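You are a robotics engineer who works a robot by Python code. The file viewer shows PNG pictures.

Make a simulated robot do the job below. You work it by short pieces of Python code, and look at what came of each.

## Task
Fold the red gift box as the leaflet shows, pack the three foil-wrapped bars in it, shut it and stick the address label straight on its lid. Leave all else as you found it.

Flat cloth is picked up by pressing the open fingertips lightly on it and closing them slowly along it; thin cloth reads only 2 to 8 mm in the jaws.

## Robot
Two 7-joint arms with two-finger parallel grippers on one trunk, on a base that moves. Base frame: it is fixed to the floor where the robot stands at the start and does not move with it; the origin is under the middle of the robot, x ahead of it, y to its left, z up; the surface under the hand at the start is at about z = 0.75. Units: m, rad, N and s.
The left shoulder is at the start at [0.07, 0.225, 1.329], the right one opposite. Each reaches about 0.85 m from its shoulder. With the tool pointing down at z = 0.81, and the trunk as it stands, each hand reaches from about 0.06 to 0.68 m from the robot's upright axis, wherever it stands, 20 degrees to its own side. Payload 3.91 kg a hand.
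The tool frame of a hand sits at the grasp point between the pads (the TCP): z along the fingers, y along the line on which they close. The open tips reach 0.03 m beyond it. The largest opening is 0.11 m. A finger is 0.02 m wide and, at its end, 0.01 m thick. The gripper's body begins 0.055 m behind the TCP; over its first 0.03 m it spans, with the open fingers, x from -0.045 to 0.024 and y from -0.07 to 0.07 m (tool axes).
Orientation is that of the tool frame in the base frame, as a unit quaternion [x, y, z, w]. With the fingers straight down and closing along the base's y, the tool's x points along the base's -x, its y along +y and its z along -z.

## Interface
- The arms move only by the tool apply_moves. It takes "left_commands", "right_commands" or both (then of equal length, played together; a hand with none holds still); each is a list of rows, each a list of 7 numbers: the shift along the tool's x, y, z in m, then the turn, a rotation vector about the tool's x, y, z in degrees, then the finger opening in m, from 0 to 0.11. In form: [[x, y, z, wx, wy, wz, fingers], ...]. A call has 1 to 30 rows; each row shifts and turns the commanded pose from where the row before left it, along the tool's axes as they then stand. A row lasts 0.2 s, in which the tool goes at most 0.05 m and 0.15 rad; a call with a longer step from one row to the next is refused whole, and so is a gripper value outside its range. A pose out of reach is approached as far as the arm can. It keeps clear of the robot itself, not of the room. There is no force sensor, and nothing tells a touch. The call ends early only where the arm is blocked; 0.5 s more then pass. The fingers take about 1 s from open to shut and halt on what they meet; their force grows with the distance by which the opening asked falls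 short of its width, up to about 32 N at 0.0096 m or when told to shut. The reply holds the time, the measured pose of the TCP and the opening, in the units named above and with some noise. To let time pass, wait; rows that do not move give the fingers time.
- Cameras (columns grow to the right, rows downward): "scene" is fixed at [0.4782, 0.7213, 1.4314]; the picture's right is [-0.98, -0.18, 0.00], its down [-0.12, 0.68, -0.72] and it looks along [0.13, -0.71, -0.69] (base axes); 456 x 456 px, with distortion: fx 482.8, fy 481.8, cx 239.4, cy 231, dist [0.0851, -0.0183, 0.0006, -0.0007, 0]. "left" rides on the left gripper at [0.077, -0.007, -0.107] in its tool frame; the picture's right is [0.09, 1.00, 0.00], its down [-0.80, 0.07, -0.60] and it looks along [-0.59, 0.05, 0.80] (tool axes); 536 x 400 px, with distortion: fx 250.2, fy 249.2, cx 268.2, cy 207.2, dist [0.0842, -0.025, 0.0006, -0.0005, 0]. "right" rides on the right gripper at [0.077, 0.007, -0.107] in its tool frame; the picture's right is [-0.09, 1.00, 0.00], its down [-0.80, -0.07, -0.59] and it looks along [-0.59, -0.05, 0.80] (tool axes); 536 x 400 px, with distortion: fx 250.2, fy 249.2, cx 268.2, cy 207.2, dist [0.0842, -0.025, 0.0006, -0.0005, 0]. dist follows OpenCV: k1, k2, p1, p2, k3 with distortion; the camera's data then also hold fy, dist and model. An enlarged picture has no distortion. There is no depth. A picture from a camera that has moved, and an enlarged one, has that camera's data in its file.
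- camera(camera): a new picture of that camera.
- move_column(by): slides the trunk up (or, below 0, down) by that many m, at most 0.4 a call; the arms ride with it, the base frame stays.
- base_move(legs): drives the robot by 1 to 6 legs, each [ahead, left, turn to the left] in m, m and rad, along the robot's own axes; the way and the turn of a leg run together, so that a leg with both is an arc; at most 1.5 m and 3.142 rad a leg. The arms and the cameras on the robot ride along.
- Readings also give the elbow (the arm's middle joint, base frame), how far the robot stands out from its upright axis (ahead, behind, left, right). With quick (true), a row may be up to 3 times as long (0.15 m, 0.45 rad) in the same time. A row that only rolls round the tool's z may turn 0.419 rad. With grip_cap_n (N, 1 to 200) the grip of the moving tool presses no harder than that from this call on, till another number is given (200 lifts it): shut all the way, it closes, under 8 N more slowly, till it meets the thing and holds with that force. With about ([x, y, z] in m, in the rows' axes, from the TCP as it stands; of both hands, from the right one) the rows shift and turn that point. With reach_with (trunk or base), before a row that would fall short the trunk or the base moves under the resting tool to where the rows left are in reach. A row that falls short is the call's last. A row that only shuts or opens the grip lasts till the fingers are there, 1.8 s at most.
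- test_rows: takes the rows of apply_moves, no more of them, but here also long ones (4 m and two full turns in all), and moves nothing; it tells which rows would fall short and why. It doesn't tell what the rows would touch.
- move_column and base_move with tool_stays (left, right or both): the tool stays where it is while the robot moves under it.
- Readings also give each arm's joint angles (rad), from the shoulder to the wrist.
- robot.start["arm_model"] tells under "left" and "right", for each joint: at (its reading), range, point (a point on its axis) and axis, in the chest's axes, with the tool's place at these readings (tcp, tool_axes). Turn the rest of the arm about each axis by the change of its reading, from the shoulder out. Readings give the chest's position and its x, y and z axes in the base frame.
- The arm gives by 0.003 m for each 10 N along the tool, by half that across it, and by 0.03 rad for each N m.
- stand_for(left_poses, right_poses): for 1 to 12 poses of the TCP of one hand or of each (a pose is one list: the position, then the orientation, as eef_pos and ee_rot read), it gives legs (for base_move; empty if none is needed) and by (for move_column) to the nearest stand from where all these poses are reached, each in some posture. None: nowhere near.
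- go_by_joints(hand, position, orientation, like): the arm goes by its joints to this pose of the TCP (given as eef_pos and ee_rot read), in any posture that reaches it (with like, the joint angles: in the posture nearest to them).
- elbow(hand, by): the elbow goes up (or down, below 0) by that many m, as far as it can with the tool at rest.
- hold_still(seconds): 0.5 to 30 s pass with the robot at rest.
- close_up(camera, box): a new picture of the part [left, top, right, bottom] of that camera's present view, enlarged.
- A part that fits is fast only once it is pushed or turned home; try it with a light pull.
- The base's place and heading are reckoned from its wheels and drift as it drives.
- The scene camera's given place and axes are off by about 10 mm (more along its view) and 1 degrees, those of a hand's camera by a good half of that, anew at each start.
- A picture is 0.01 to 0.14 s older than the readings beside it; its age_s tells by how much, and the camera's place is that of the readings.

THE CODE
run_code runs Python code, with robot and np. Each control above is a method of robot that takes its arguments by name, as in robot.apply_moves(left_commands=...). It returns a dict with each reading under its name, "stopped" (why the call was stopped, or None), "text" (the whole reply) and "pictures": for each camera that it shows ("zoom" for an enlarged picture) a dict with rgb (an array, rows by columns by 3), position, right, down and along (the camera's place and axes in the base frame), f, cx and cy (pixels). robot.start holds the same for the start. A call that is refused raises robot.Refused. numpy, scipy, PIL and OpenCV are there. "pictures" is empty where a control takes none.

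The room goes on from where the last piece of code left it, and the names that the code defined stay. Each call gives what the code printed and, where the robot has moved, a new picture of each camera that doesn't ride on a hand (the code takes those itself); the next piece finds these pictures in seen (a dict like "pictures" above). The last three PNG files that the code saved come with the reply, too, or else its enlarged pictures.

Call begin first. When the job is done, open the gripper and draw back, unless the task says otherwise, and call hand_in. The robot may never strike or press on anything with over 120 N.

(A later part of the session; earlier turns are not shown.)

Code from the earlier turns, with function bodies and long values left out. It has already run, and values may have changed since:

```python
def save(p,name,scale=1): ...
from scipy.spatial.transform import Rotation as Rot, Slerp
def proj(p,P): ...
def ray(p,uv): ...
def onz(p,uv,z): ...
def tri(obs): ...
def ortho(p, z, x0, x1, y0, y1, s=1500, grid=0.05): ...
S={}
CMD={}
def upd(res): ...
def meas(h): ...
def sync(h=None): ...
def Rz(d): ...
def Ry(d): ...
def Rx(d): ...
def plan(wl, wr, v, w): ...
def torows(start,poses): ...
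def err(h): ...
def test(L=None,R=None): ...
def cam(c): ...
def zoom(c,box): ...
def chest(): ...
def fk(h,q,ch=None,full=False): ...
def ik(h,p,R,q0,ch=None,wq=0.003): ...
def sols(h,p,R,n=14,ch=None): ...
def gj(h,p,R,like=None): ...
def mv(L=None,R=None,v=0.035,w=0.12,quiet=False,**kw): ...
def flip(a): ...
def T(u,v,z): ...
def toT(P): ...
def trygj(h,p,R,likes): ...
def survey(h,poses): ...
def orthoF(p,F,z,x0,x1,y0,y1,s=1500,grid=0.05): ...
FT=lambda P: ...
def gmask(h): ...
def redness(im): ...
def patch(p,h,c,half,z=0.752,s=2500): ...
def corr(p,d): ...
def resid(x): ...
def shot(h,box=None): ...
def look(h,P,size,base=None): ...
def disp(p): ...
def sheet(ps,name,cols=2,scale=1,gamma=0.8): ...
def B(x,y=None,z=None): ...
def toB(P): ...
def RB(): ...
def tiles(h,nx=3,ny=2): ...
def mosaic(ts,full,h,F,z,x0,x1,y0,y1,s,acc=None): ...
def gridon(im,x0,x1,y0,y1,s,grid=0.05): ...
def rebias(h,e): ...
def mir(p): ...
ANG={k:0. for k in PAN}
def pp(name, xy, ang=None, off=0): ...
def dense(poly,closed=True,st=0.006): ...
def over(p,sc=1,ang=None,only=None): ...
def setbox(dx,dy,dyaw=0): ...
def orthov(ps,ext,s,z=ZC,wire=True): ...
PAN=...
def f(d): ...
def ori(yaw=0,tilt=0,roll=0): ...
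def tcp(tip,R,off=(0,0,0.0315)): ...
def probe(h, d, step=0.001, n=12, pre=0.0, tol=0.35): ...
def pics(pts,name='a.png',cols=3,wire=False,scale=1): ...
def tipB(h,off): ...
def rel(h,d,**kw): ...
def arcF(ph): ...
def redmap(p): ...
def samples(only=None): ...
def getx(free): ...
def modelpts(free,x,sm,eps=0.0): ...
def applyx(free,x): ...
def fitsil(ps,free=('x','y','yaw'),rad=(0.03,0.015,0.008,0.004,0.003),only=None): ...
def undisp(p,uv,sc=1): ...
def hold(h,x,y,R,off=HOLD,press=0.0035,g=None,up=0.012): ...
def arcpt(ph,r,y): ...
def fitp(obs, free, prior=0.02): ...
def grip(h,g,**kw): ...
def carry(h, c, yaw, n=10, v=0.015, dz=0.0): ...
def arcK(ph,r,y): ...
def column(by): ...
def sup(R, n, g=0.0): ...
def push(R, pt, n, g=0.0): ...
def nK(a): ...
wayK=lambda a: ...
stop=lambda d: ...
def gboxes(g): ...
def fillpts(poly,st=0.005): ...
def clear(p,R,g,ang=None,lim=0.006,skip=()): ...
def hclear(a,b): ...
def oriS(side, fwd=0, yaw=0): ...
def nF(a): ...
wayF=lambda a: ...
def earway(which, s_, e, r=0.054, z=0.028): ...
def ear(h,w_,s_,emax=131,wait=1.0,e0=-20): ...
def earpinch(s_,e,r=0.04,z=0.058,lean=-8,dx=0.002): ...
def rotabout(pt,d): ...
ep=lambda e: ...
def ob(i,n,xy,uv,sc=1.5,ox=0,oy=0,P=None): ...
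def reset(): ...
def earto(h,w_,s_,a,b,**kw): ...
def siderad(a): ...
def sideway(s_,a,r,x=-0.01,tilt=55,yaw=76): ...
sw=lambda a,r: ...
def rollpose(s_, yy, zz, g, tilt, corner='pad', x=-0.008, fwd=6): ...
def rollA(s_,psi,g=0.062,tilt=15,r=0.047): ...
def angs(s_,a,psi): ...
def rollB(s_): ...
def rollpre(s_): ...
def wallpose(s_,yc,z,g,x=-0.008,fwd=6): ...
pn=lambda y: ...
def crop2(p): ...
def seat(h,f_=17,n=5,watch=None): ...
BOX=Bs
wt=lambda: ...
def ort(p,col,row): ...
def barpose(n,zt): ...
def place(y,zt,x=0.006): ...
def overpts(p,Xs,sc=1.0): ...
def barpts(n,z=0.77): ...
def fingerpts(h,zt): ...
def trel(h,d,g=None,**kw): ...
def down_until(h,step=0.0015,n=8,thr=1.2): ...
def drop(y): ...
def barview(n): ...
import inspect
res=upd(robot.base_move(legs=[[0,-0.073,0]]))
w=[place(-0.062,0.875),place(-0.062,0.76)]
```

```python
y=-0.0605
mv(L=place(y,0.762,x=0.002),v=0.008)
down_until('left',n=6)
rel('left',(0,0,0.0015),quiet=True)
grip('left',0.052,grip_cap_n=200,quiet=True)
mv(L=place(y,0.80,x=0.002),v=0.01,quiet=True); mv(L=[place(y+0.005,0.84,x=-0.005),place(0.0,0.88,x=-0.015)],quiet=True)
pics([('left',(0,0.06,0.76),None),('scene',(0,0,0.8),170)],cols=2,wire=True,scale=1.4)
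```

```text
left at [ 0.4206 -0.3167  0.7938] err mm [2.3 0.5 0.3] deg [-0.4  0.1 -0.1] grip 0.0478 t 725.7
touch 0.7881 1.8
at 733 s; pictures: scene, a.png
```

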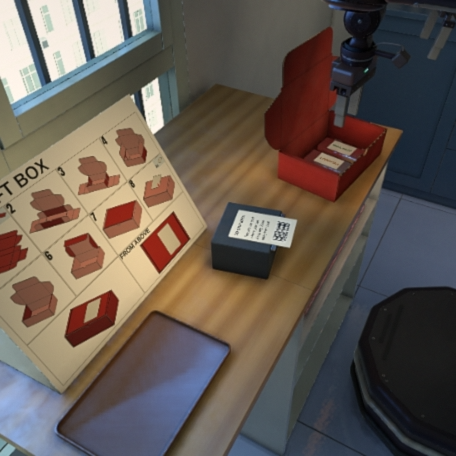

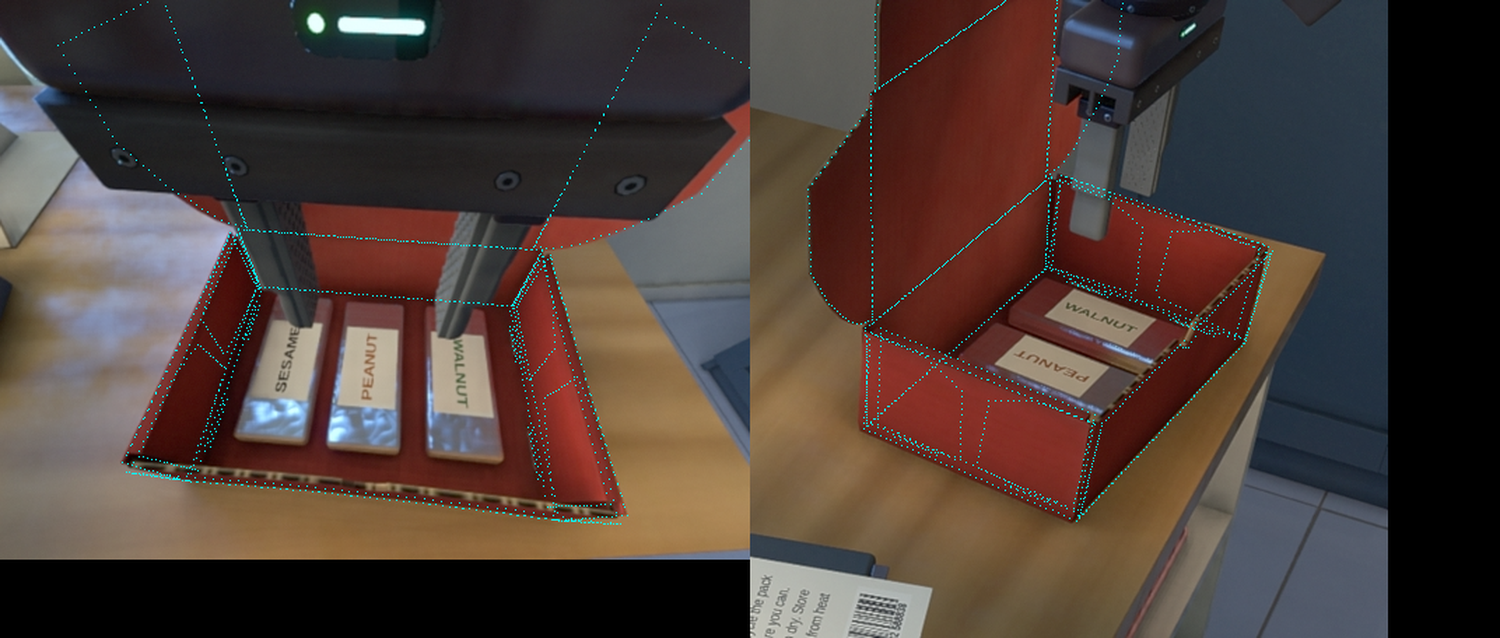

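```python
for k in ['K','lid','dL','dR','tuck','F']:
    print(k,PAN[k][0],PAN[k][1],PAN[k][2],np.round(np.array(PAN[k][3]),4).tolist())
print(robot.start['arm_model']['left'])
```

```text
K base (np.float64(0.07417499999999999), np.float64(0.0)) (0, -1, 0) [[0.0742, -0.1118], [0.1439, -0.1118], [0.1439, 0.1118], [0.0742, 0.1118]]
lid K (np.float64(0.14389949999999999), np.float64(0.0)) (0, -1, 0) [[0.1439, -0.1048], [0.2883, -0.1048], [0.2883, 0.1048], [0.1439, 0.1048]]
dL lid (np.float64(0.0), np.float64(0.104834)) (1, 0, 0) [[0.1464, 0.1048], [0.1493, 0.1167], [0.1582, 0.1296], [0.18, 0.1493], [0.2077, 0.1662], [0.2591, 0.1662], [0.2819, 0.1048]]
dR lid (np.float64(0.0), np.float64(-0.104834)) (-1, 0, 0) [[0.1464, -0.1048], [0.1493, -0.1167], [0.1582, -0.1296], [0.18, -0.1493], [0.2077, -0.1662], [0.2591, -0.1662], [0.2819, -0.1048]]
tuck lid (np.float64(0.2882935), np.float64(0.0)) (0, -1, 0) [[0.2883, -0.0999], [0.3313, -0.0999], [0.3452, -0.094], [0.3511, -0.0801], [0.3511, 0.0801], [0.3452, 0.094], [0.3313, 0.0999], [0.2883, 0.0999]]
F base (np.float64(-0.07417499999999999), np.float64(0.0)) (0, 1, 0) [[-0.0742, -0.1118], [-0.1444, -0.1118], [-0.1444, -0.0109], [-0.1375, -0.0079], [-0.1335, 0.0], [-0.1375, 0.0079], [-0.1444, 0.0109], [-0.1444, 0.1118], [-0.0742, 0.1118]]
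{'at': [0.71, -0.14957, -0.05498, 1.05523, -0.37141, -1.78565, 0.50283], 'range': [[-1.15192, 2.96706], [-0.40143, 2.56563], [-2.56563, 2.56563], [0.03491, 2.51327], [-1.46608, 1.46608], [-2.00713, 2.00713], [-3.00197, 3.00197]], 'point': [[0.0643, 0.1567, 0.0003], [0.0643, 0.2267, 0.0002], [0.1226, 0.2132, -0.067], [0.2736, 0.1807, -0.2107], [0.5542, 0.1443, -0.1714], [0.6183, 0.109, -0.1549], [0.6187, 0.1089, -0.2099]], 'axis': [[0.0, -1.0, 0.0013], [0.7555, 0.0008, 0.6551], [-0.6478, 0.1499, 0.7469], [-0.1389, -0.9873, 0.0777], [-0.1942, 0.1041, 0.9754], [-0.4818, -0.8763, -0.0024], [-0.0076, 0.0014, 1.0]], 'slides': [False, False, False, False, False, False, False], 'tcp': [0.6198, 0.1087, -0.3449], 'tool_axes': [[-1.0, -0.0001, -0.0076], [-0.0001, 1.0, -0.0014], [0.0076, -0.0014, -1.0]]}
at 733 s; pictures: none, as the robot has not moved
```

```python
a=shot('scene',[55,215,125,285]); b=shot('scene',[55,275,135,355]); c=shot('scene',[95,160,185,250]); d=shot('scene',[205,185,305,285])
sheet([a,b,c,d],'a.png',cols=2,scale=1.3)
```

```text
at 733 s; pictures: a.png
```

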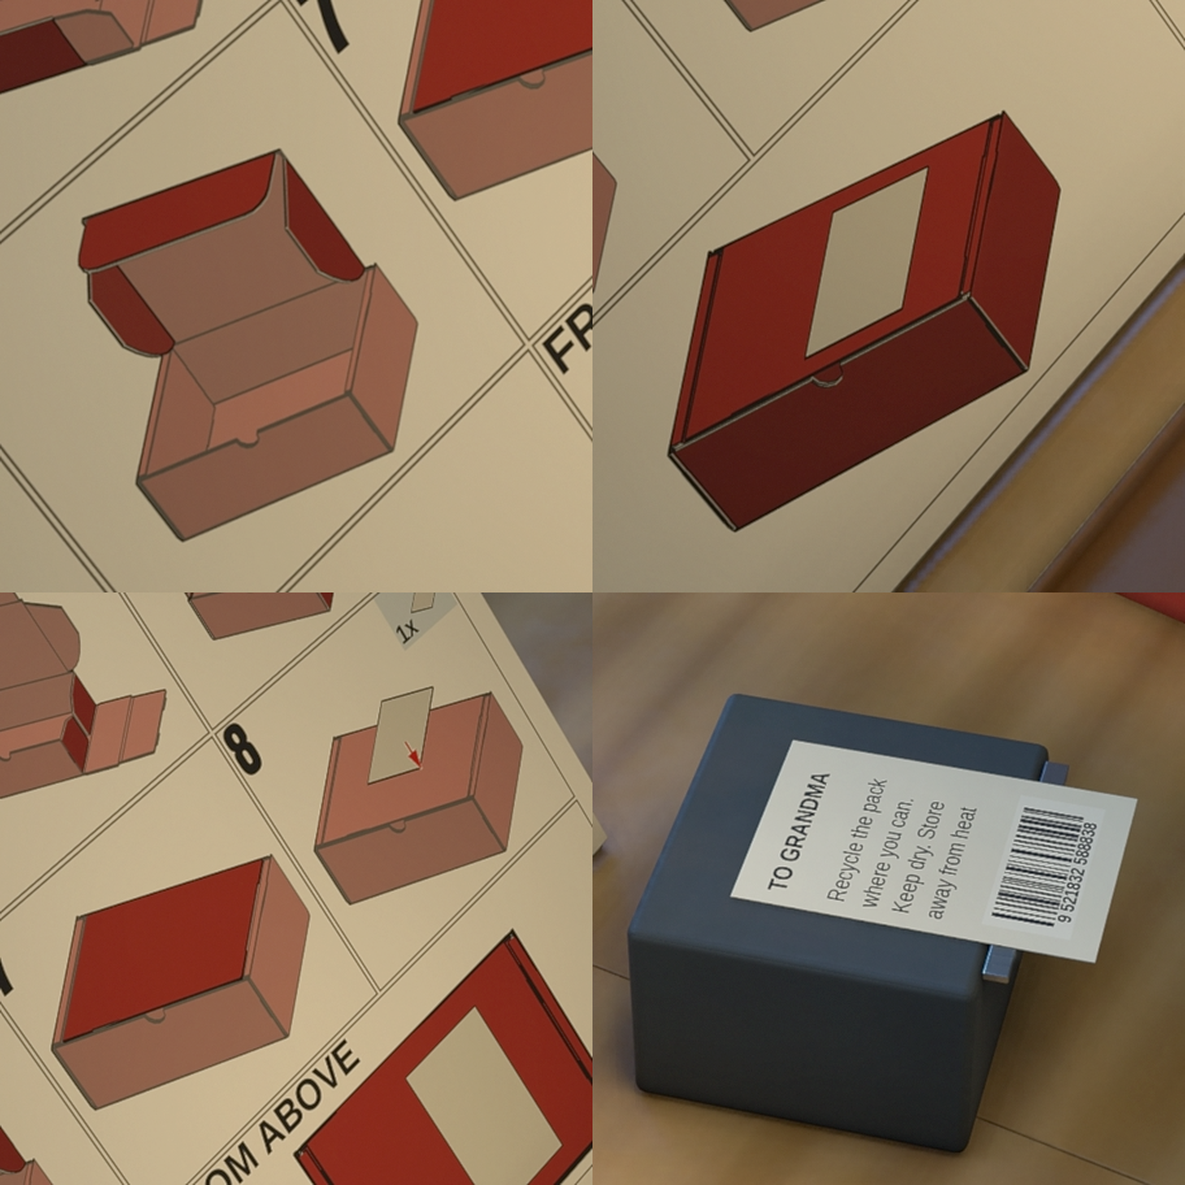

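```python
def A(**k): a=dict(ANG); a.update(k); return a
def pframe(name,ang=None):
    P=pp(name,[(0,0),(1,0),(0,1)],ang); ex=P[1]-P[0]; ey=P[2]-P[0]; return ex,ey,np.cross(ex,ey)
def ppose(name,xy,phi,sg,ang=None,g=None,back=0.0,off=0.0):
    ex,ey,n=pframe(name,ang); z=np.cos(np.radians(phi))*ex+np.sin(np.radians(phi))*ey; y=sg*n; x=np.cross(y,z)
    R=RB()*Rot.from_matrix(np.c_[x,y,z]); p=B(pp(name,[xy],ang)[0]+off*n)-R.apply([0,0,0.0315+back])
    return (p,R,g)
def tq(L=None,R=None):
    if isinstance(L,tuple): L=[L]
    if isinstance(R,tuple): R=[R]
    P=plan(L,R,10,10); hs=[h for h,x in (('left',L),('right',R)) if x]
    return robot.test_rows(**{h+'_commands':torows(CMD[h],P[h]) for h in hs})['text']
for pitch in (35,50):
    print('pitch',pitch)
    for sg in (1,-1):
        q=ppose('dR',(0.228,-0.136),90+pitch,sg,A(dR=90)); print(sg,'cam dir',RB().inv().apply(q[1].apply([1,0,0])))
    for a in (15,60,90,110,122):
        q=ppose('dR',(0.228,-0.136),90+pitch,1,A(dR=a)); print(a,toT(q[0]),clear(q[0],q[1],0.003,dict(dR=a),lim=0.012,skip=('dR',)))
```

```text
pitch 35
1 cam dir [-0.6361 -0.     -0.7716]
-1 cam dir [0.6361 0.     0.7716]
15 [ 0.5421 -0.2998  0.924 ] {}
60 [ 0.5128 -0.2676  0.9267] {}
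90 [ 0.5102 -0.2383  0.9273] {}
110 [ 0.517  -0.2197  0.9271] {}
122 [ 0.524  -0.21    0.9267] {}
pitch 50
1 cam dir [-0.8141 -0.     -0.5807]
-1 cam dir [0.8141 0.     0.5807]
15 [ 0.5449 -0.2948  0.93  ] {}
60 [ 0.5184 -0.2658  0.9324] {}
90 [ 0.5161 -0.2393  0.9329] {}
110 [ 0.5222 -0.2225  0.9327] {}
122 [ 0.5285 -0.2138  0.9323] {}
at 733 s; pictures: none, as the robot has not moved
```

```python
RV=ori(-45,45); VL=(B((-0.10,0.20,0.99)),RV,0.03)
print(tq(L=[place(0.03,0.93,x=-0.05),VL]))
for pitch in (35,50):
    w=[ppose('dR',(0.228,-0.136),90+pitch,1,A(dR=15),0.04,back=0.07)]+[ppose('dR',(0.228,-0.136),90+pitch,1,A(dR=a),0.003) for a in (15,40,60,80,100,122)]
    print(pitch,tq(R=w))
    w=[ppose('dL',(0.228,0.136),-90-pitch,-1,A(dL=0),0.04,back=0.07)]+[ppose('dL',(0.228,0.136),-90-pitch,-1,A(dL=a),0.003) for a in (0,40,60,80,100,122)]
    print('cam',RB().inv().apply(w[0][1].apply([1,0,0])))
    w=[ppose('dL',(0.228,0.136),-90-pitch,1,A(dL=0),0.04,back=0.07)]+[ppose('dL',(0.228,0.136),-90-pitch,1,A(dL=a),0.003) for a in (0,40,60,80,100,122)]
    print('cam',RB().inv().apply(w[0][1].apply([1,0,0])))
    print(pitch,tq(L=w))
```

```text
every row is in reach
35 right hand would fall short: row 7 (row 7: the arm would meet the other arm; short by 0.021 m and 0.367 rad; the last pose is in reach with the trunk moved by 0.1 m; with reach_with the robot looks for a place from which the rows are in reach)
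cam [-0.0643  0.5736 -0.8166]
cam [ 0.0643 -0.5736  0.8166]
35 left hand would fall short: row 1, 2, 3, 4, 5, 6, 7 (row 1: joint 5, 7 at its end (1 is at the shoulder); short by 0.074 m and 0.559 rad; another posture of the arm reaches the last pose; with reach_with the robot looks for a place from which the rows are in reach)
50 right hand would fall short: row 6, 7 (row 6: joint 5, 7 at its end (1 is at the shoulder); short by 0.015 m and 0.279 rad; the last pose is in reach with the trunk moved by -0.3 m; with reach_with the robot looks for a place from which the rows are in reach)
cam [-0.0504  0.766  -0.6408]
cam [ 0.0504 -0.766   0.6408]
50 left hand would fall short: row 1, 2, 3, 4, 5, 6, 7 (row 1: joint 5, 7 at its end (1 is at the shoulder); short by 0.143 m and 1.03 rad; another posture of the arm reaches the last pose; with reach_with the robot looks for a place from which the rows are in reach)
at 733 s; pictures: scene
```

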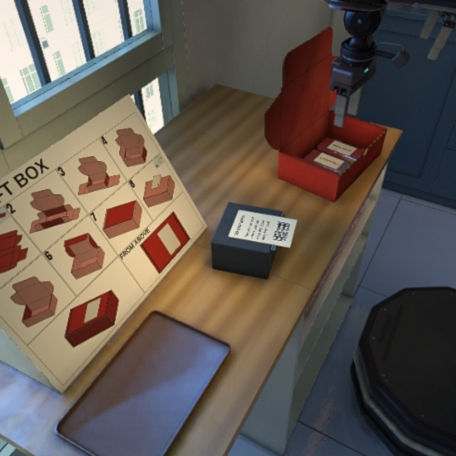

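```python
mv(L=[place(0.03,0.93,x=-0.05),VL])
for pitch in (20,35):
    w=[ppose('dR',(0.228,-0.136),90+pitch,1,A(dR=15),0.04,back=0.07)]+[ppose('dR',(0.228,-0.136),90+pitch,1,A(dR=a),0.003) for a in (15,40,60,80,100,112,122)]
    print(pitch,tq(R=w))
    w=[ppose('dL',(0.228,0.136),-90-pitch,-1,A(dL=0),0.04,back=0.07)]+[ppose('dL',(0.228,0.136),-90-pitch,-1,A(dL=a),0.003) for a in (0,40,60,80,100,112,122)]
    print(pitch,tq(L=w))
pics([('left',(0,0.06,0.76),None),('scene',(0.03,0,0.88),200)],cols=2,wire=True,scale=1.4)
```

```text
left at [ 0.4399 -0.0375  0.9899] err mm [-0.9  0.8 -0.1] deg [-0.3 -0.  -0.1] grip 0.0296 t 736.4
20 right hand would fall short: row 7, 8 (row 7: the arm would meet the robot's body; short by 0.004 m and 0.052 rad; the last pose is in reach with the trunk moved by 0.1 m; with reach_with the robot looks for a place from which the rows are in reach)
20 every row is in reach
35 every row is in reach
35 every row is in reach
at 736 s; pictures: scene, a.png
```

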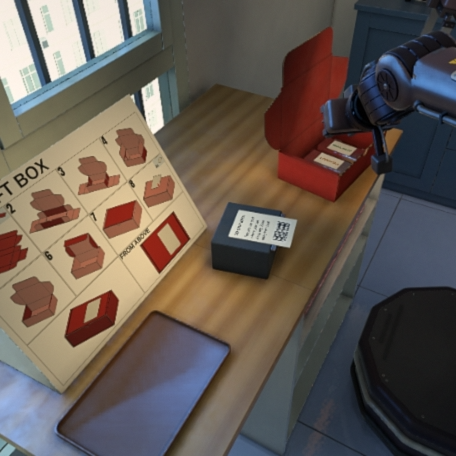

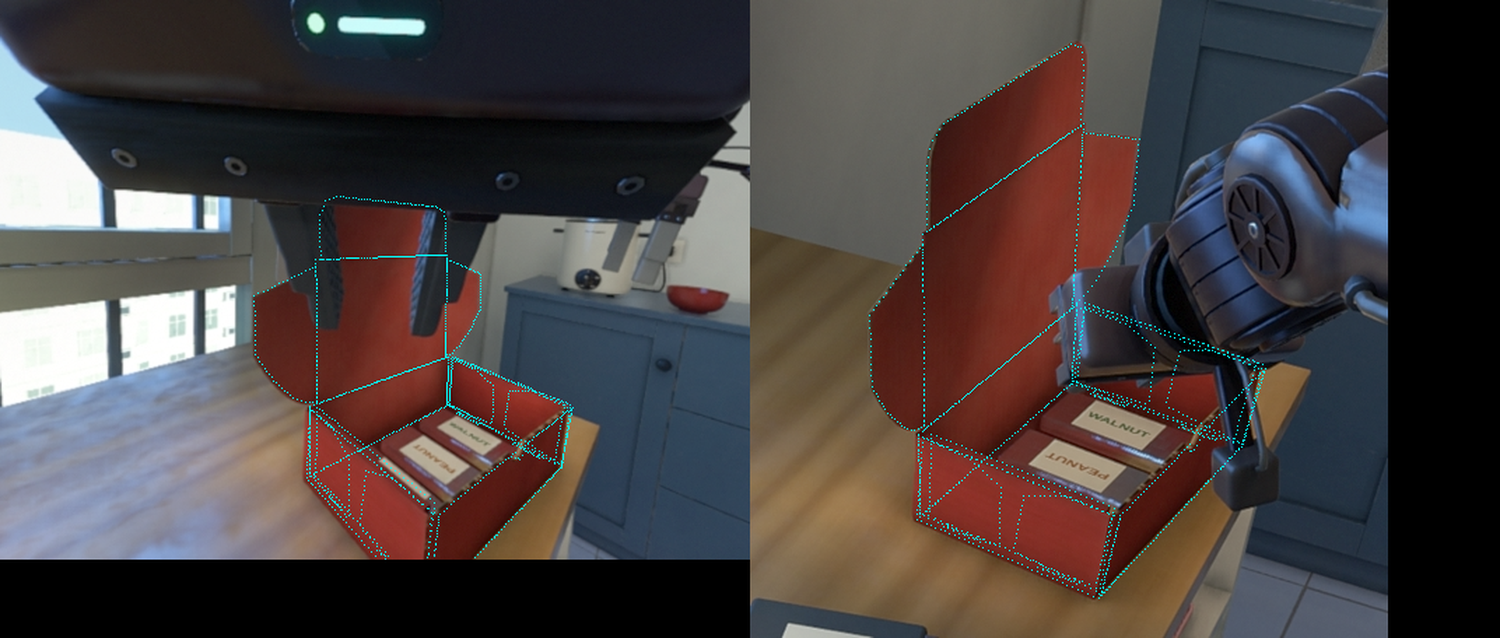

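```python
s=shot('scene')
print(toT(onz(s,(385,183),0.0)),toT(onz(s,(450,200),0.0)))
PD=35
def dpose(n,a,g=None,back=0.0,xy=(0.228,0.136),off=0.0,pitch=None):
    pitch=PD if pitch is None else pitch
    if n=='dR': return ppose('dR',(xy[0],-xy[1]),90+pitch,1,A(dR=a),g,back,off)
    return ppose('dL',xy,-90-pitch,-1,A(dL=a),g,back,off)
q=dpose('dR',15,0.04,back=0.065)
print(toT(meas('right')[0]),toT(q[0]))
mv(R=q)
print(S['right_elbow'],S['right_joint angles'])
pics([('right',(0,0.06,0.76),None),('right',(0.08,-0.13,0.9),250),('left',(0.08,-0.13,0.9),200)],cols=3,wire=True,scale=1.2)
```

```text
[[ 0.4771 -1.1497  0.    ]] [[ 0.1825 -1.1545 -0.    ]]
[ 0.3783 -0.4058  0.9816] [ 0.5225 -0.3485  0.9623]
right at [ 0.4068 -0.4745  0.9619] err mm [ 0.6  4.6 -0.4] deg [-0.1 -0.3  0.2] grip 0.04 t 738.6
[-0.0019, -0.6642, 1.2296] [1.742, 1.47, -2.124, 1.984, -0.454, 0.456, 1.082]
at 739 s; pictures: scene, a.png
```

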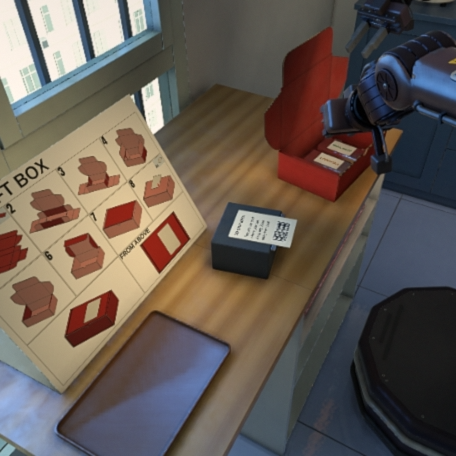

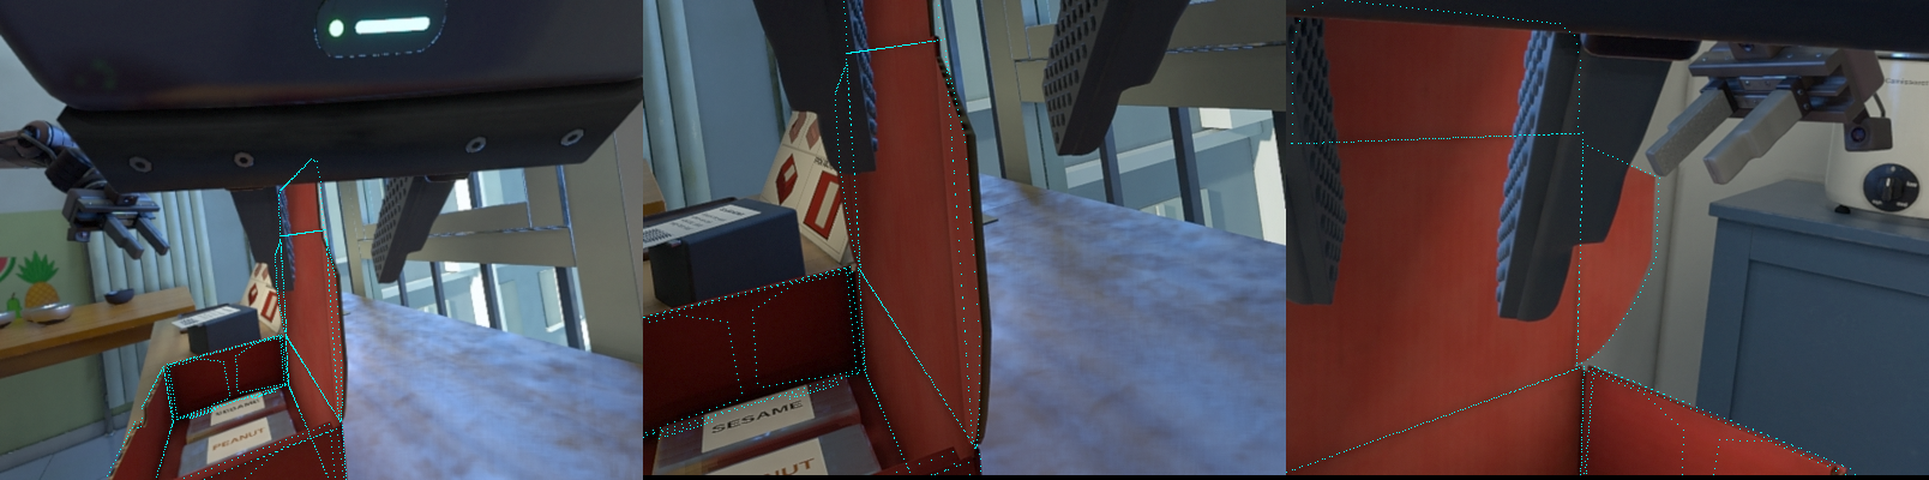

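```python
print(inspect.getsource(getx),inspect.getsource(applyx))
sheet([PP[1],PP[2]],'a.png',cols=2,scale=1.8)
```

```text
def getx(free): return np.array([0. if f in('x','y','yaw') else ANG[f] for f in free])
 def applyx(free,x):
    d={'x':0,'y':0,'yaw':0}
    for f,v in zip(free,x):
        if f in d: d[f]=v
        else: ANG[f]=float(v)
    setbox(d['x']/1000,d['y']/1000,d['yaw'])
at 739 s; pictures: a.png
```

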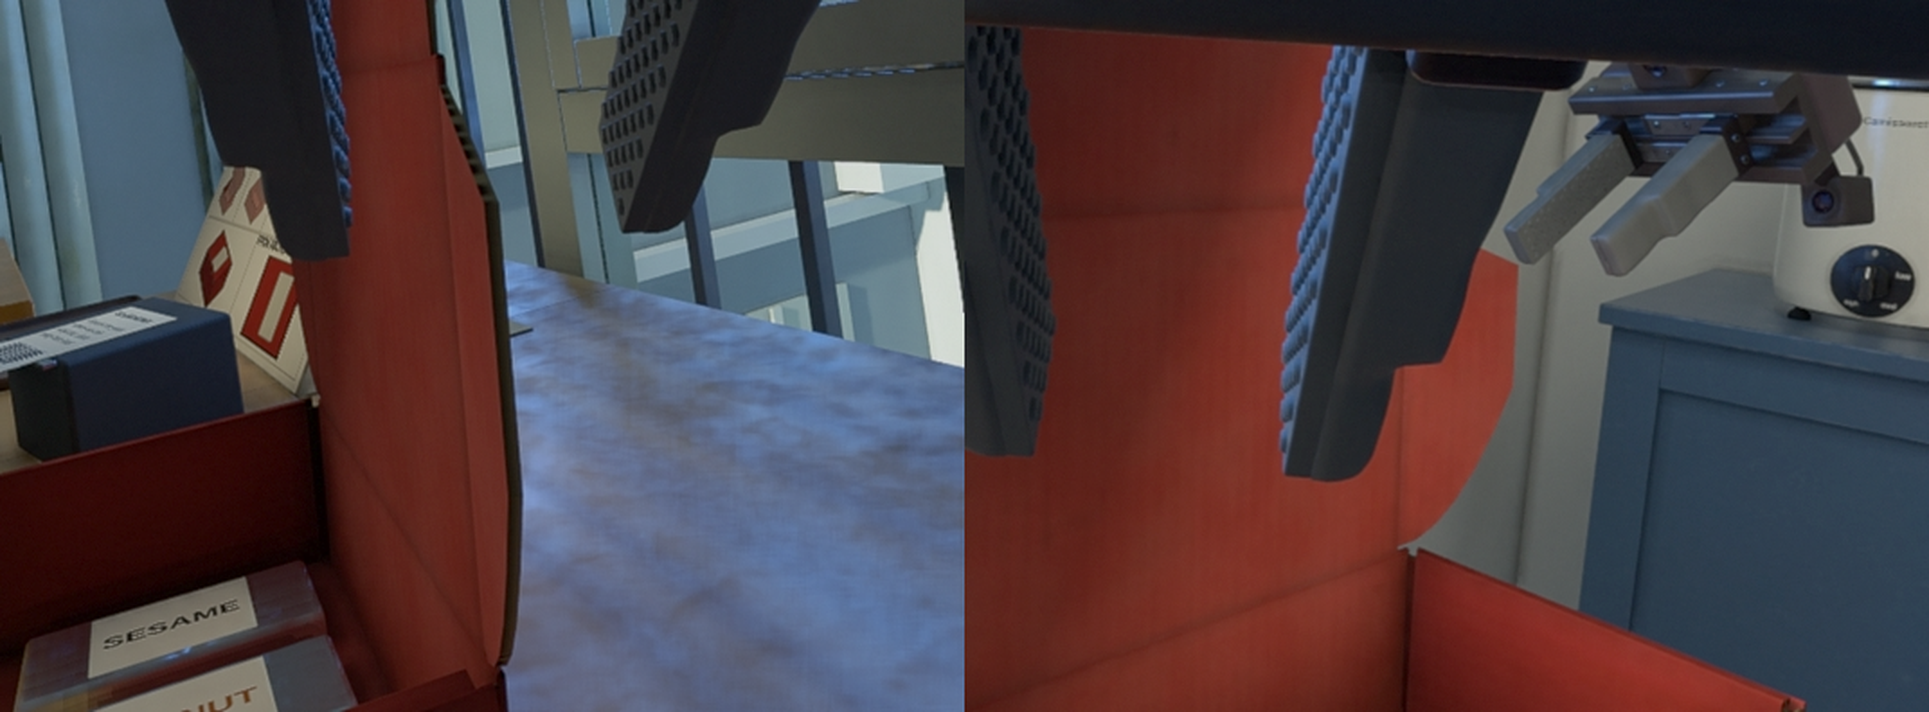

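```python
o=[ob(1,'lid',(0.2883,-0.1048),(440,56),1.8),ob(1,'dR',(0.2591,-0.1662),(491,202),1.8),ob(1,'dR',(0.2077,-0.1662),(514,495),1.8),ob(1,'lid',(0.1450,-0.1048),(495,667),1.8),ob(1,'lid',(0.1439,0.1048),(320,402),1.8),
   ob(2,'dR',(0.2591,-0.1662),(1518,267),1.8,965),ob(2,'dR',(0.2077,-0.1662),(1512,384),1.8,965),ob(2,'lid',(0.1450,-0.1048),(1402,548),1.8,965)]
fitp(o,['x','y','lid','dR'])
print(BOX)
a0=ANG['dR']
mv(R=[dpose('dR',a0,0.03,back=0.05),dpose('dR',a0,0.03)],v=0.015)
pics([('right',(0.08,-0.13,0.9),250),('left',(0.08,-0.13,0.9),200)],cols=2,wire=True,scale=1.4)
```

```text
fitp {'x': -0.4, 'y': 1.5, 'lid': 0.5, 'dR': 11.6} res [-1.7 -1.8 -0.8 -5.6 -0.7 -3.4  3.   5.4 -2.2 -1.7 -0.6  0.5 -1.1 -0.9  1.5 -1.6]
{'c': array([ 0.4433, -0.2604]), 'yaw': -26.0}
right at [ 0.4413 -0.4354  0.9235] err mm [ 0.8  2.3 -0.2] deg [-0.  -0.1 -0.1] grip 0.03 t 740.2
at 740 s; pictures: scene, a.png
```

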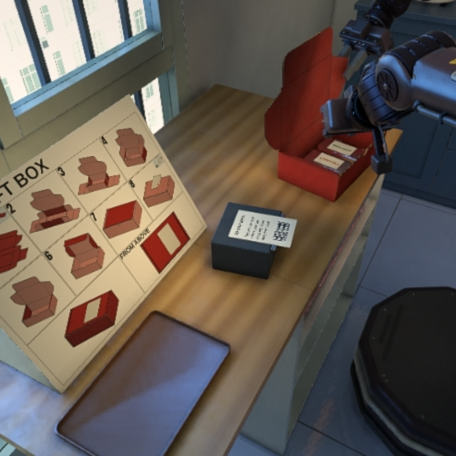

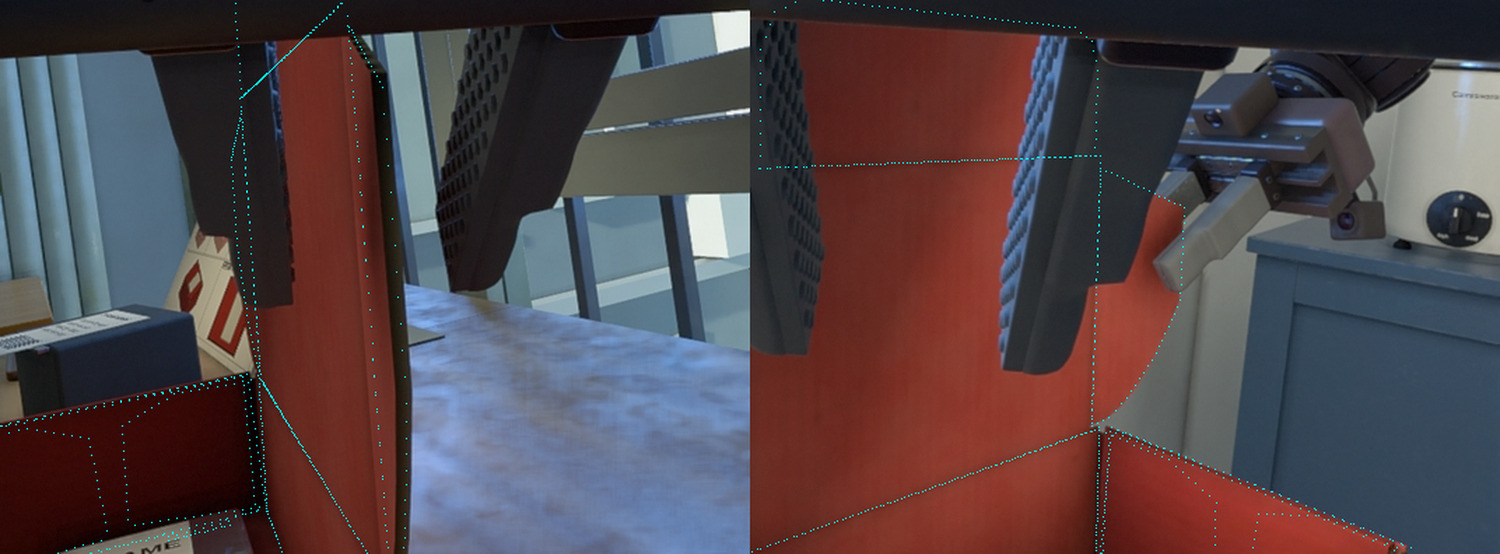

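```python
grip('right',0.0,grip_cap_n=12)
mv(R=[dpose('dR',a) for a in np.linspace(a0,65,10)[1:]],w=0.11)
ANG['dR']=65
pics([('left',(0,0,0),None),('scene',(0.03,0,0.88),200)],cols=2,wire=True,scale=1.4)
```

```text
right at [ 0.4413 -0.4357  0.9241] err mm [0.8 2.  0.4] deg [ 0.1 -0.3 -0.2] grip 0.0026 t 742.1
right at [ 0.4192 -0.3874  0.9259] err mm [ 0.8  4.3 -0.6] deg [ 0.1 -0.4  0.1] grip 0.0026 t 744.4
at 744 s; pictures: scene, a.png
```

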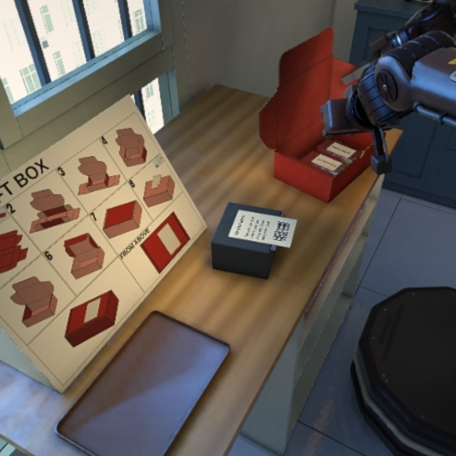

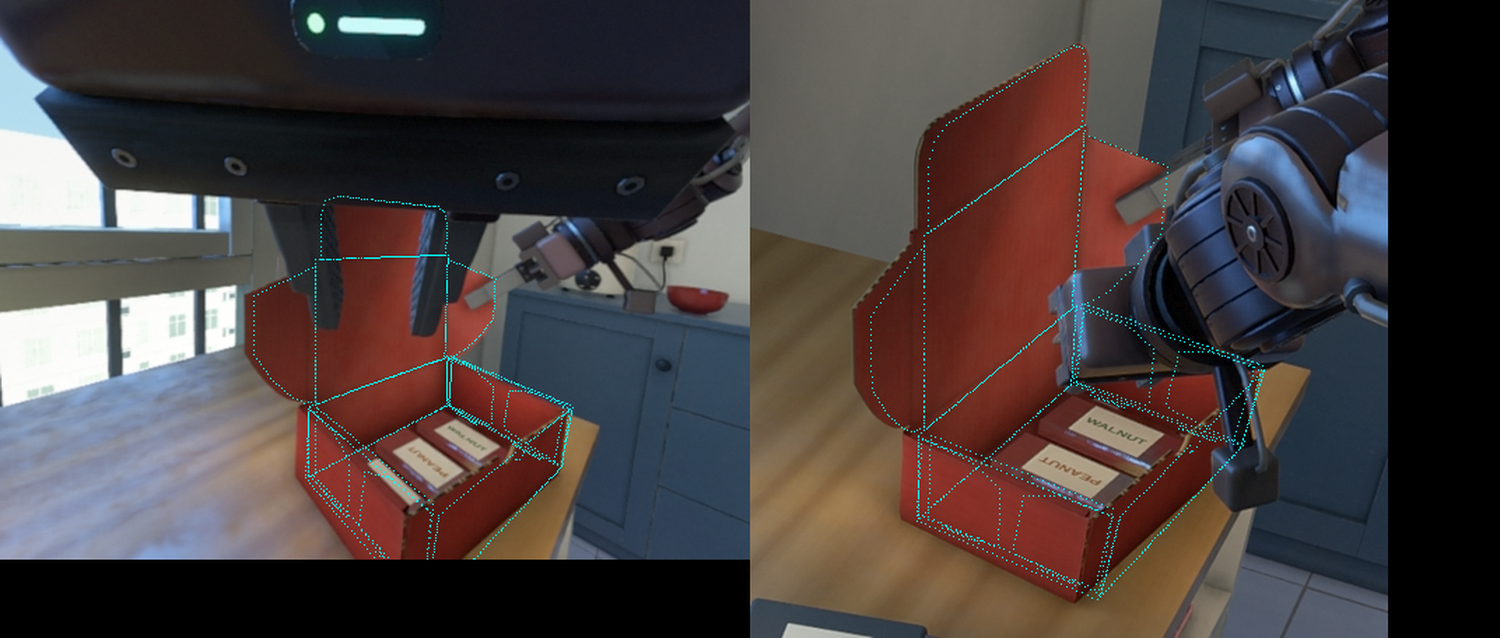

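```python
RS=ori(-55,25)
w=[(push(RS,(-0.045,0.155,0.86),(0,-1,0)),RS,0.0),(push(RS,(-0.045,0.145,0.795),(0,-1,0)),RS,0.0),(push(RS,(-0.045,0.1164,0.795),(0,-1,0)),RS,0.0)]
print(tq(L=w))
for q in w: print(clear(*q,lim=0.02), toT(q[0]+q[1].apply([0.106,0,-0.094])))
for a in (65,100,122): print(hclear(w[-1],dpose('dR',a,0.003)))
mv(L=w[:2]); mv(L=w[2],v=0.008)
pics([('left',(0,0,0),None),('scene',(0.03,0,0.88),200)],cols=2,wire=True,scale=1.4)
```

```text
every row is in reach
{} [0.4198 0.1809 0.9289]
{} [0.4181 0.171  0.8639]
{'f+|eFL': 10.6, 'f-|eFL': 5.1, 'f+|oL': 7.7, 'f-|oL': 2.4, 'f+|sL': 15.1, 'f-|sL': 7.2, 'f+|iL': 13.9, 'f-|iL': 8.3} [0.4131 0.1429 0.8639]
(0.207, 'motor|body')
(0.138, 'wrist|body')
(0.042, 'wrist2|wrist2')
left at [ 0.4704 -0.0839  0.8265] err mm [0.1 1.1 3. ] deg [-0.4 -0.1  0.2] grip 0.0 t 746.7
left at [ 0.4599 -0.1078  0.8243] err mm [2.1 2.9 0.8] deg [-0.1 -0.1  0.3] grip 0.0 t 747.9
at 748 s; pictures: scene, a.png
```

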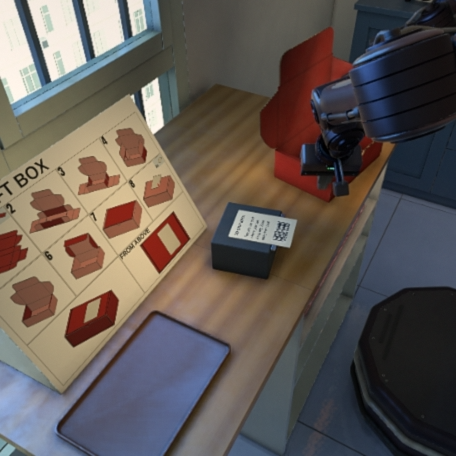

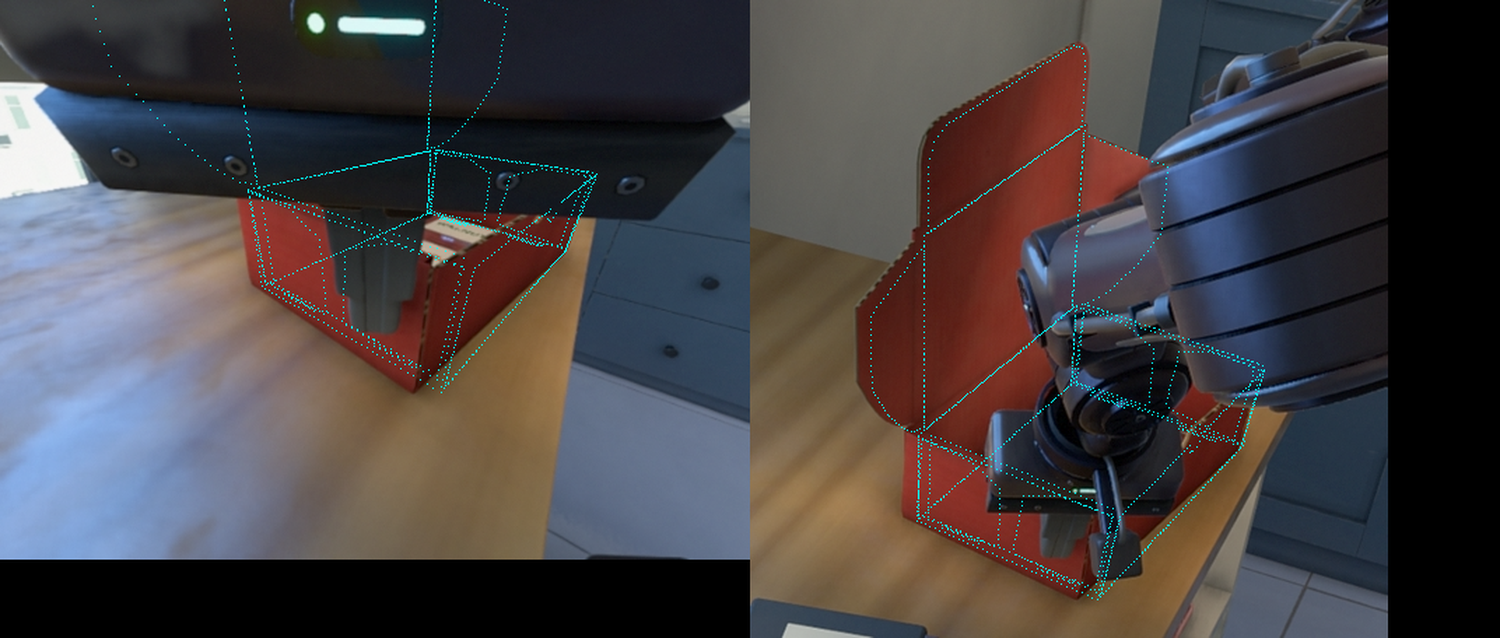

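```python
w=[dpose('dR',a) for a in np.linspace(65,124,11)[1:]]
t=tq(R=w); print(t)
if t.startswith('every'):
    mv(R=w,w=0.11)
    ANG['dR']=124
pics([('right',(0,0,0),None),('left',(0,0,0),None),('scene',(0.03,0,0.88),200)],cols=3,wire=True,scale=1.2)
```

```text
right hand would fall short: row 10 (row 10: joint 6 at its end (1 is at the shoulder); short by 0.005 m and 0.087 rad; the last pose is in reach with the trunk moved by 0.05 m; with reach_with the robot looks for a place from which the rows are in reach)
at 748 s; pictures: scene, a.png
```

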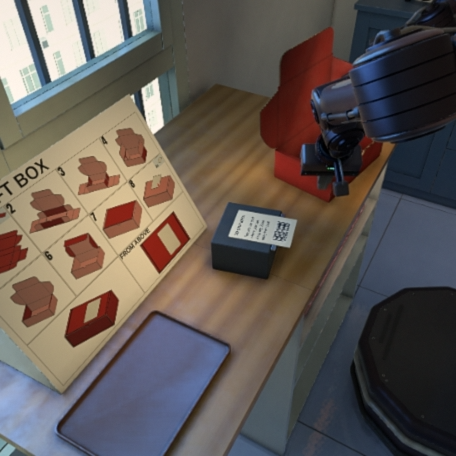

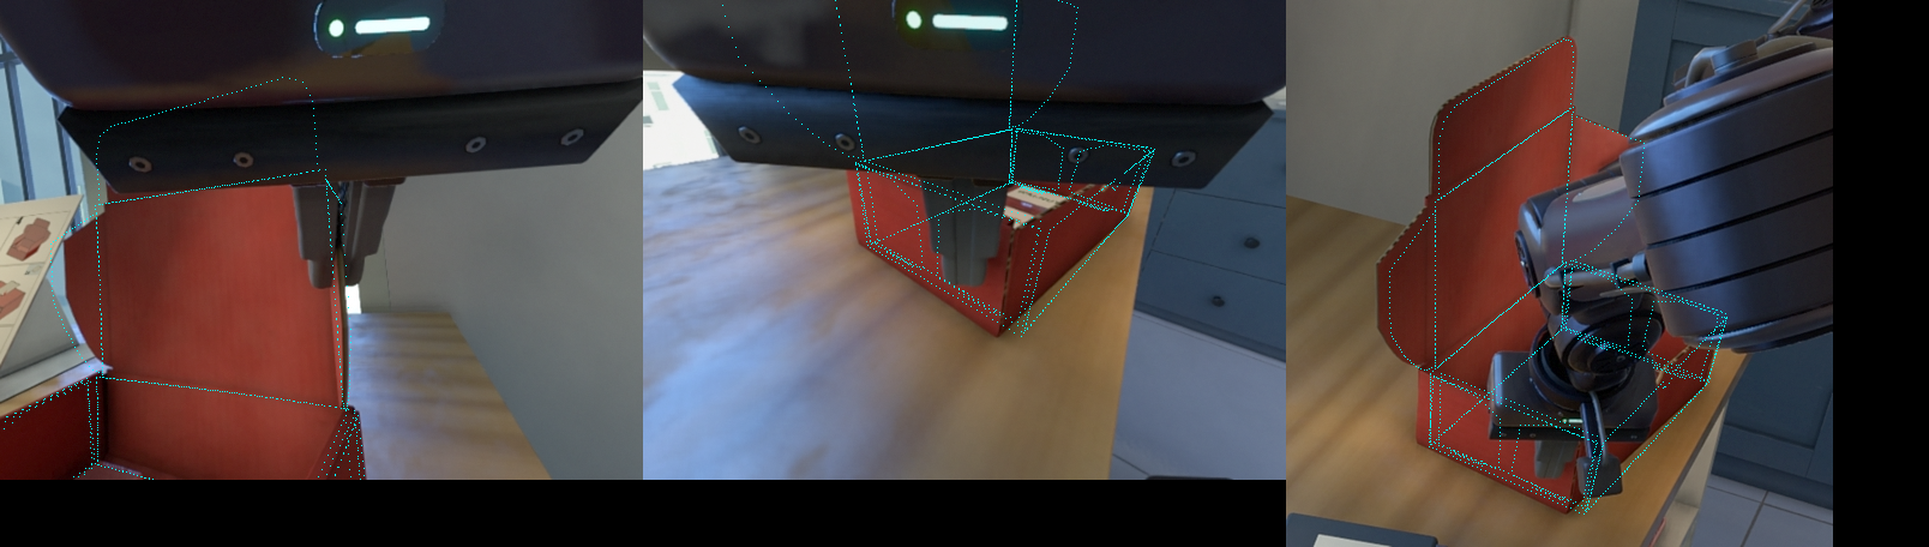

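```python
w=[dpose('dR',a) for a in np.linspace(65,117,10)[1:]]
t=tq(R=w); print(t)
if t.startswith('every'):
    mv(R=w,w=0.11)
    ANG['dR']=117
print(S['right_joint angles'])
pics([('right',(0,0,0),None),('left',(0,0,0),None),('scene',(0.03,0,0.88),200)],cols=3,wire=True,scale=1.2)
```

```text
every row is in reach
right at [ 0.4416 -0.3457  0.9265] err mm [0.5 1.5 0.1] deg [-0.5 -0.3 -0.4] grip 0.0026 t 750.2
[0.672, 0.489, -1.264, 1.988, -0.264, -1.997, 1.976]
at 750 s; pictures: scene, a.png
```

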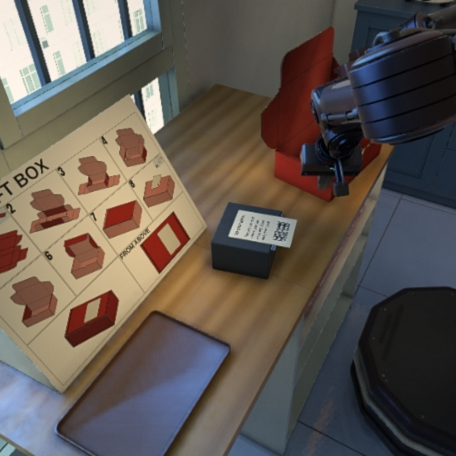

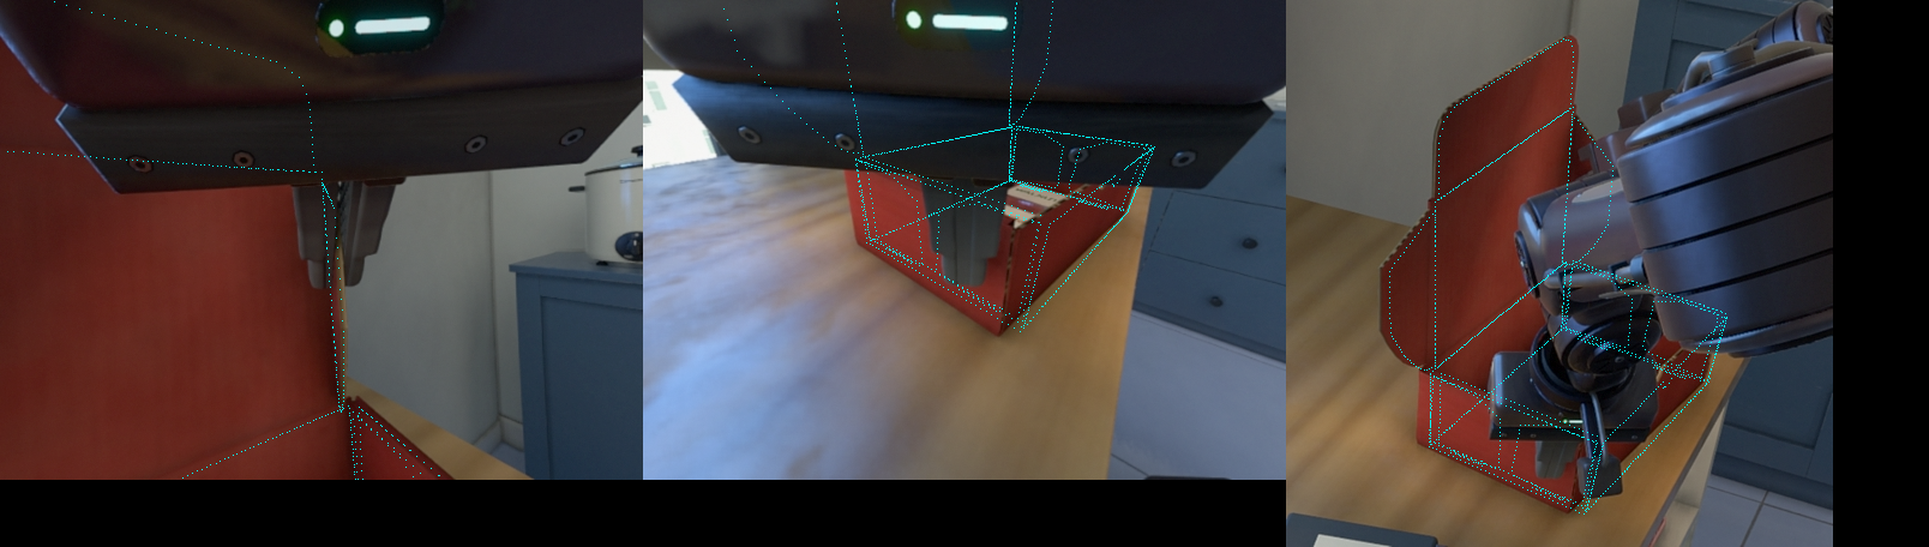

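```python
upd(robot.hold_still(seconds=1.5))
mv(R=[dpose('dR',a) for a in np.linspace(117,78,8)[1:]],w=0.11)
grip('right',0.03,grip_cap_n=200,quiet=True)
mv(R=dpose('dR',78,0.03,back=0.07),v=0.02)
mv(L=[(push(RS,(-0.045,0.145,0.795),(0,-1,0)),RS,0.0),(push(RS,(-0.045,0.155,0.88),(0,-1,0)),RS,0.0),VL])
ANG['dR']=75
pics([('right',(0,0,0),None),('left',(0,0,0),None),('scene',(0.03,0,0.88),200)],cols=3,wire=True,scale=1.2)
```

```text
right at [ 0.4214 -0.3761  0.9277] err mm [1.3 2.8 0.9] deg [-0.5 -0.1  0. ] grip 0.0023 t 753.5
right at [ 0.3665 -0.3638  0.973 ] err mm [-0.6  2.5  2.3] deg [-0.1  0.2  0.4] grip 0.0292 t 756.4
left at [ 0.4404 -0.0374  0.9921] err mm [-0.4  0.9  2.1] deg [-0.2 -0.   0.1] grip 0.0298 t 759.0
at 759 s; pictures: scene, a.png
```

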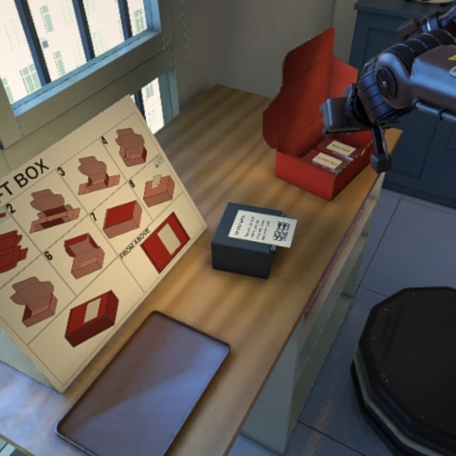

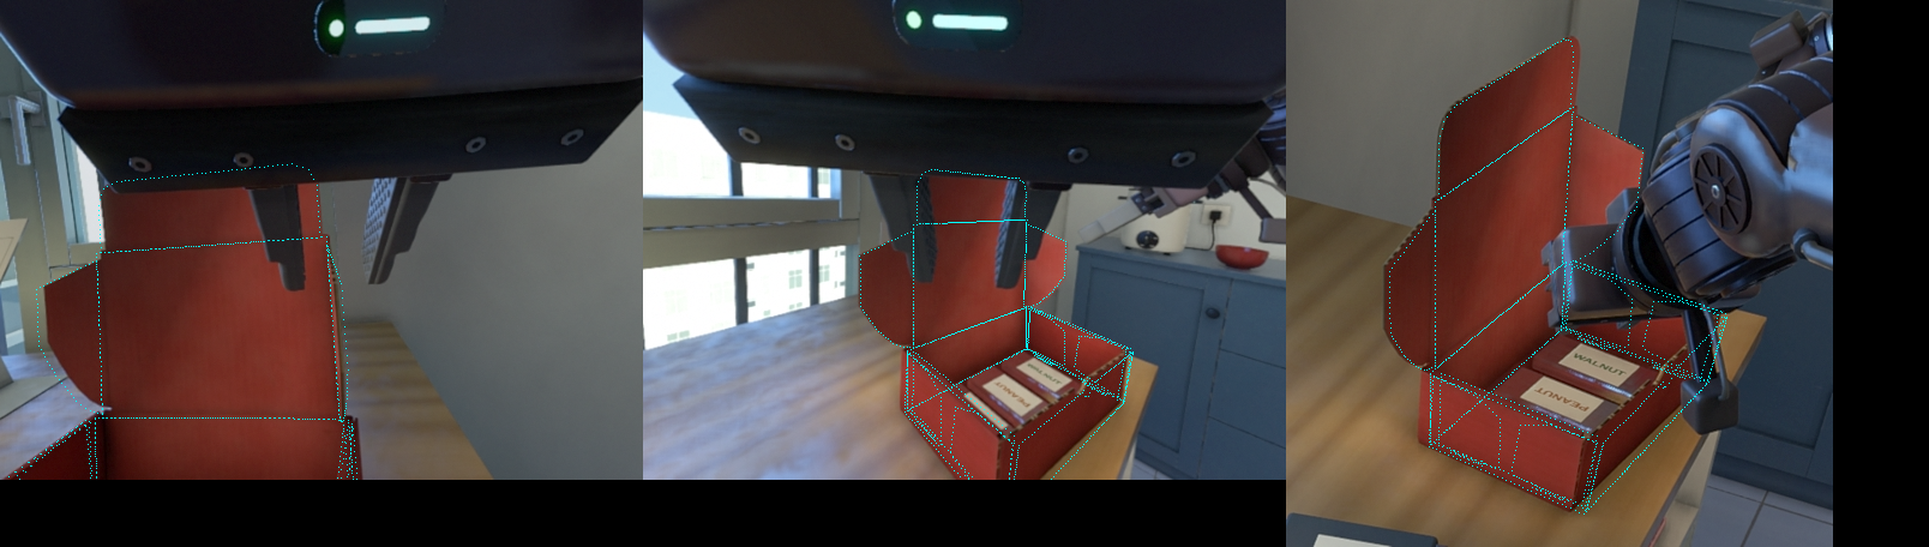

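```python
sheet([PP[0],PP[1]],'a.png',cols=2,scale=1.8)
```

```text
at 759 s; pictures: a.png
```

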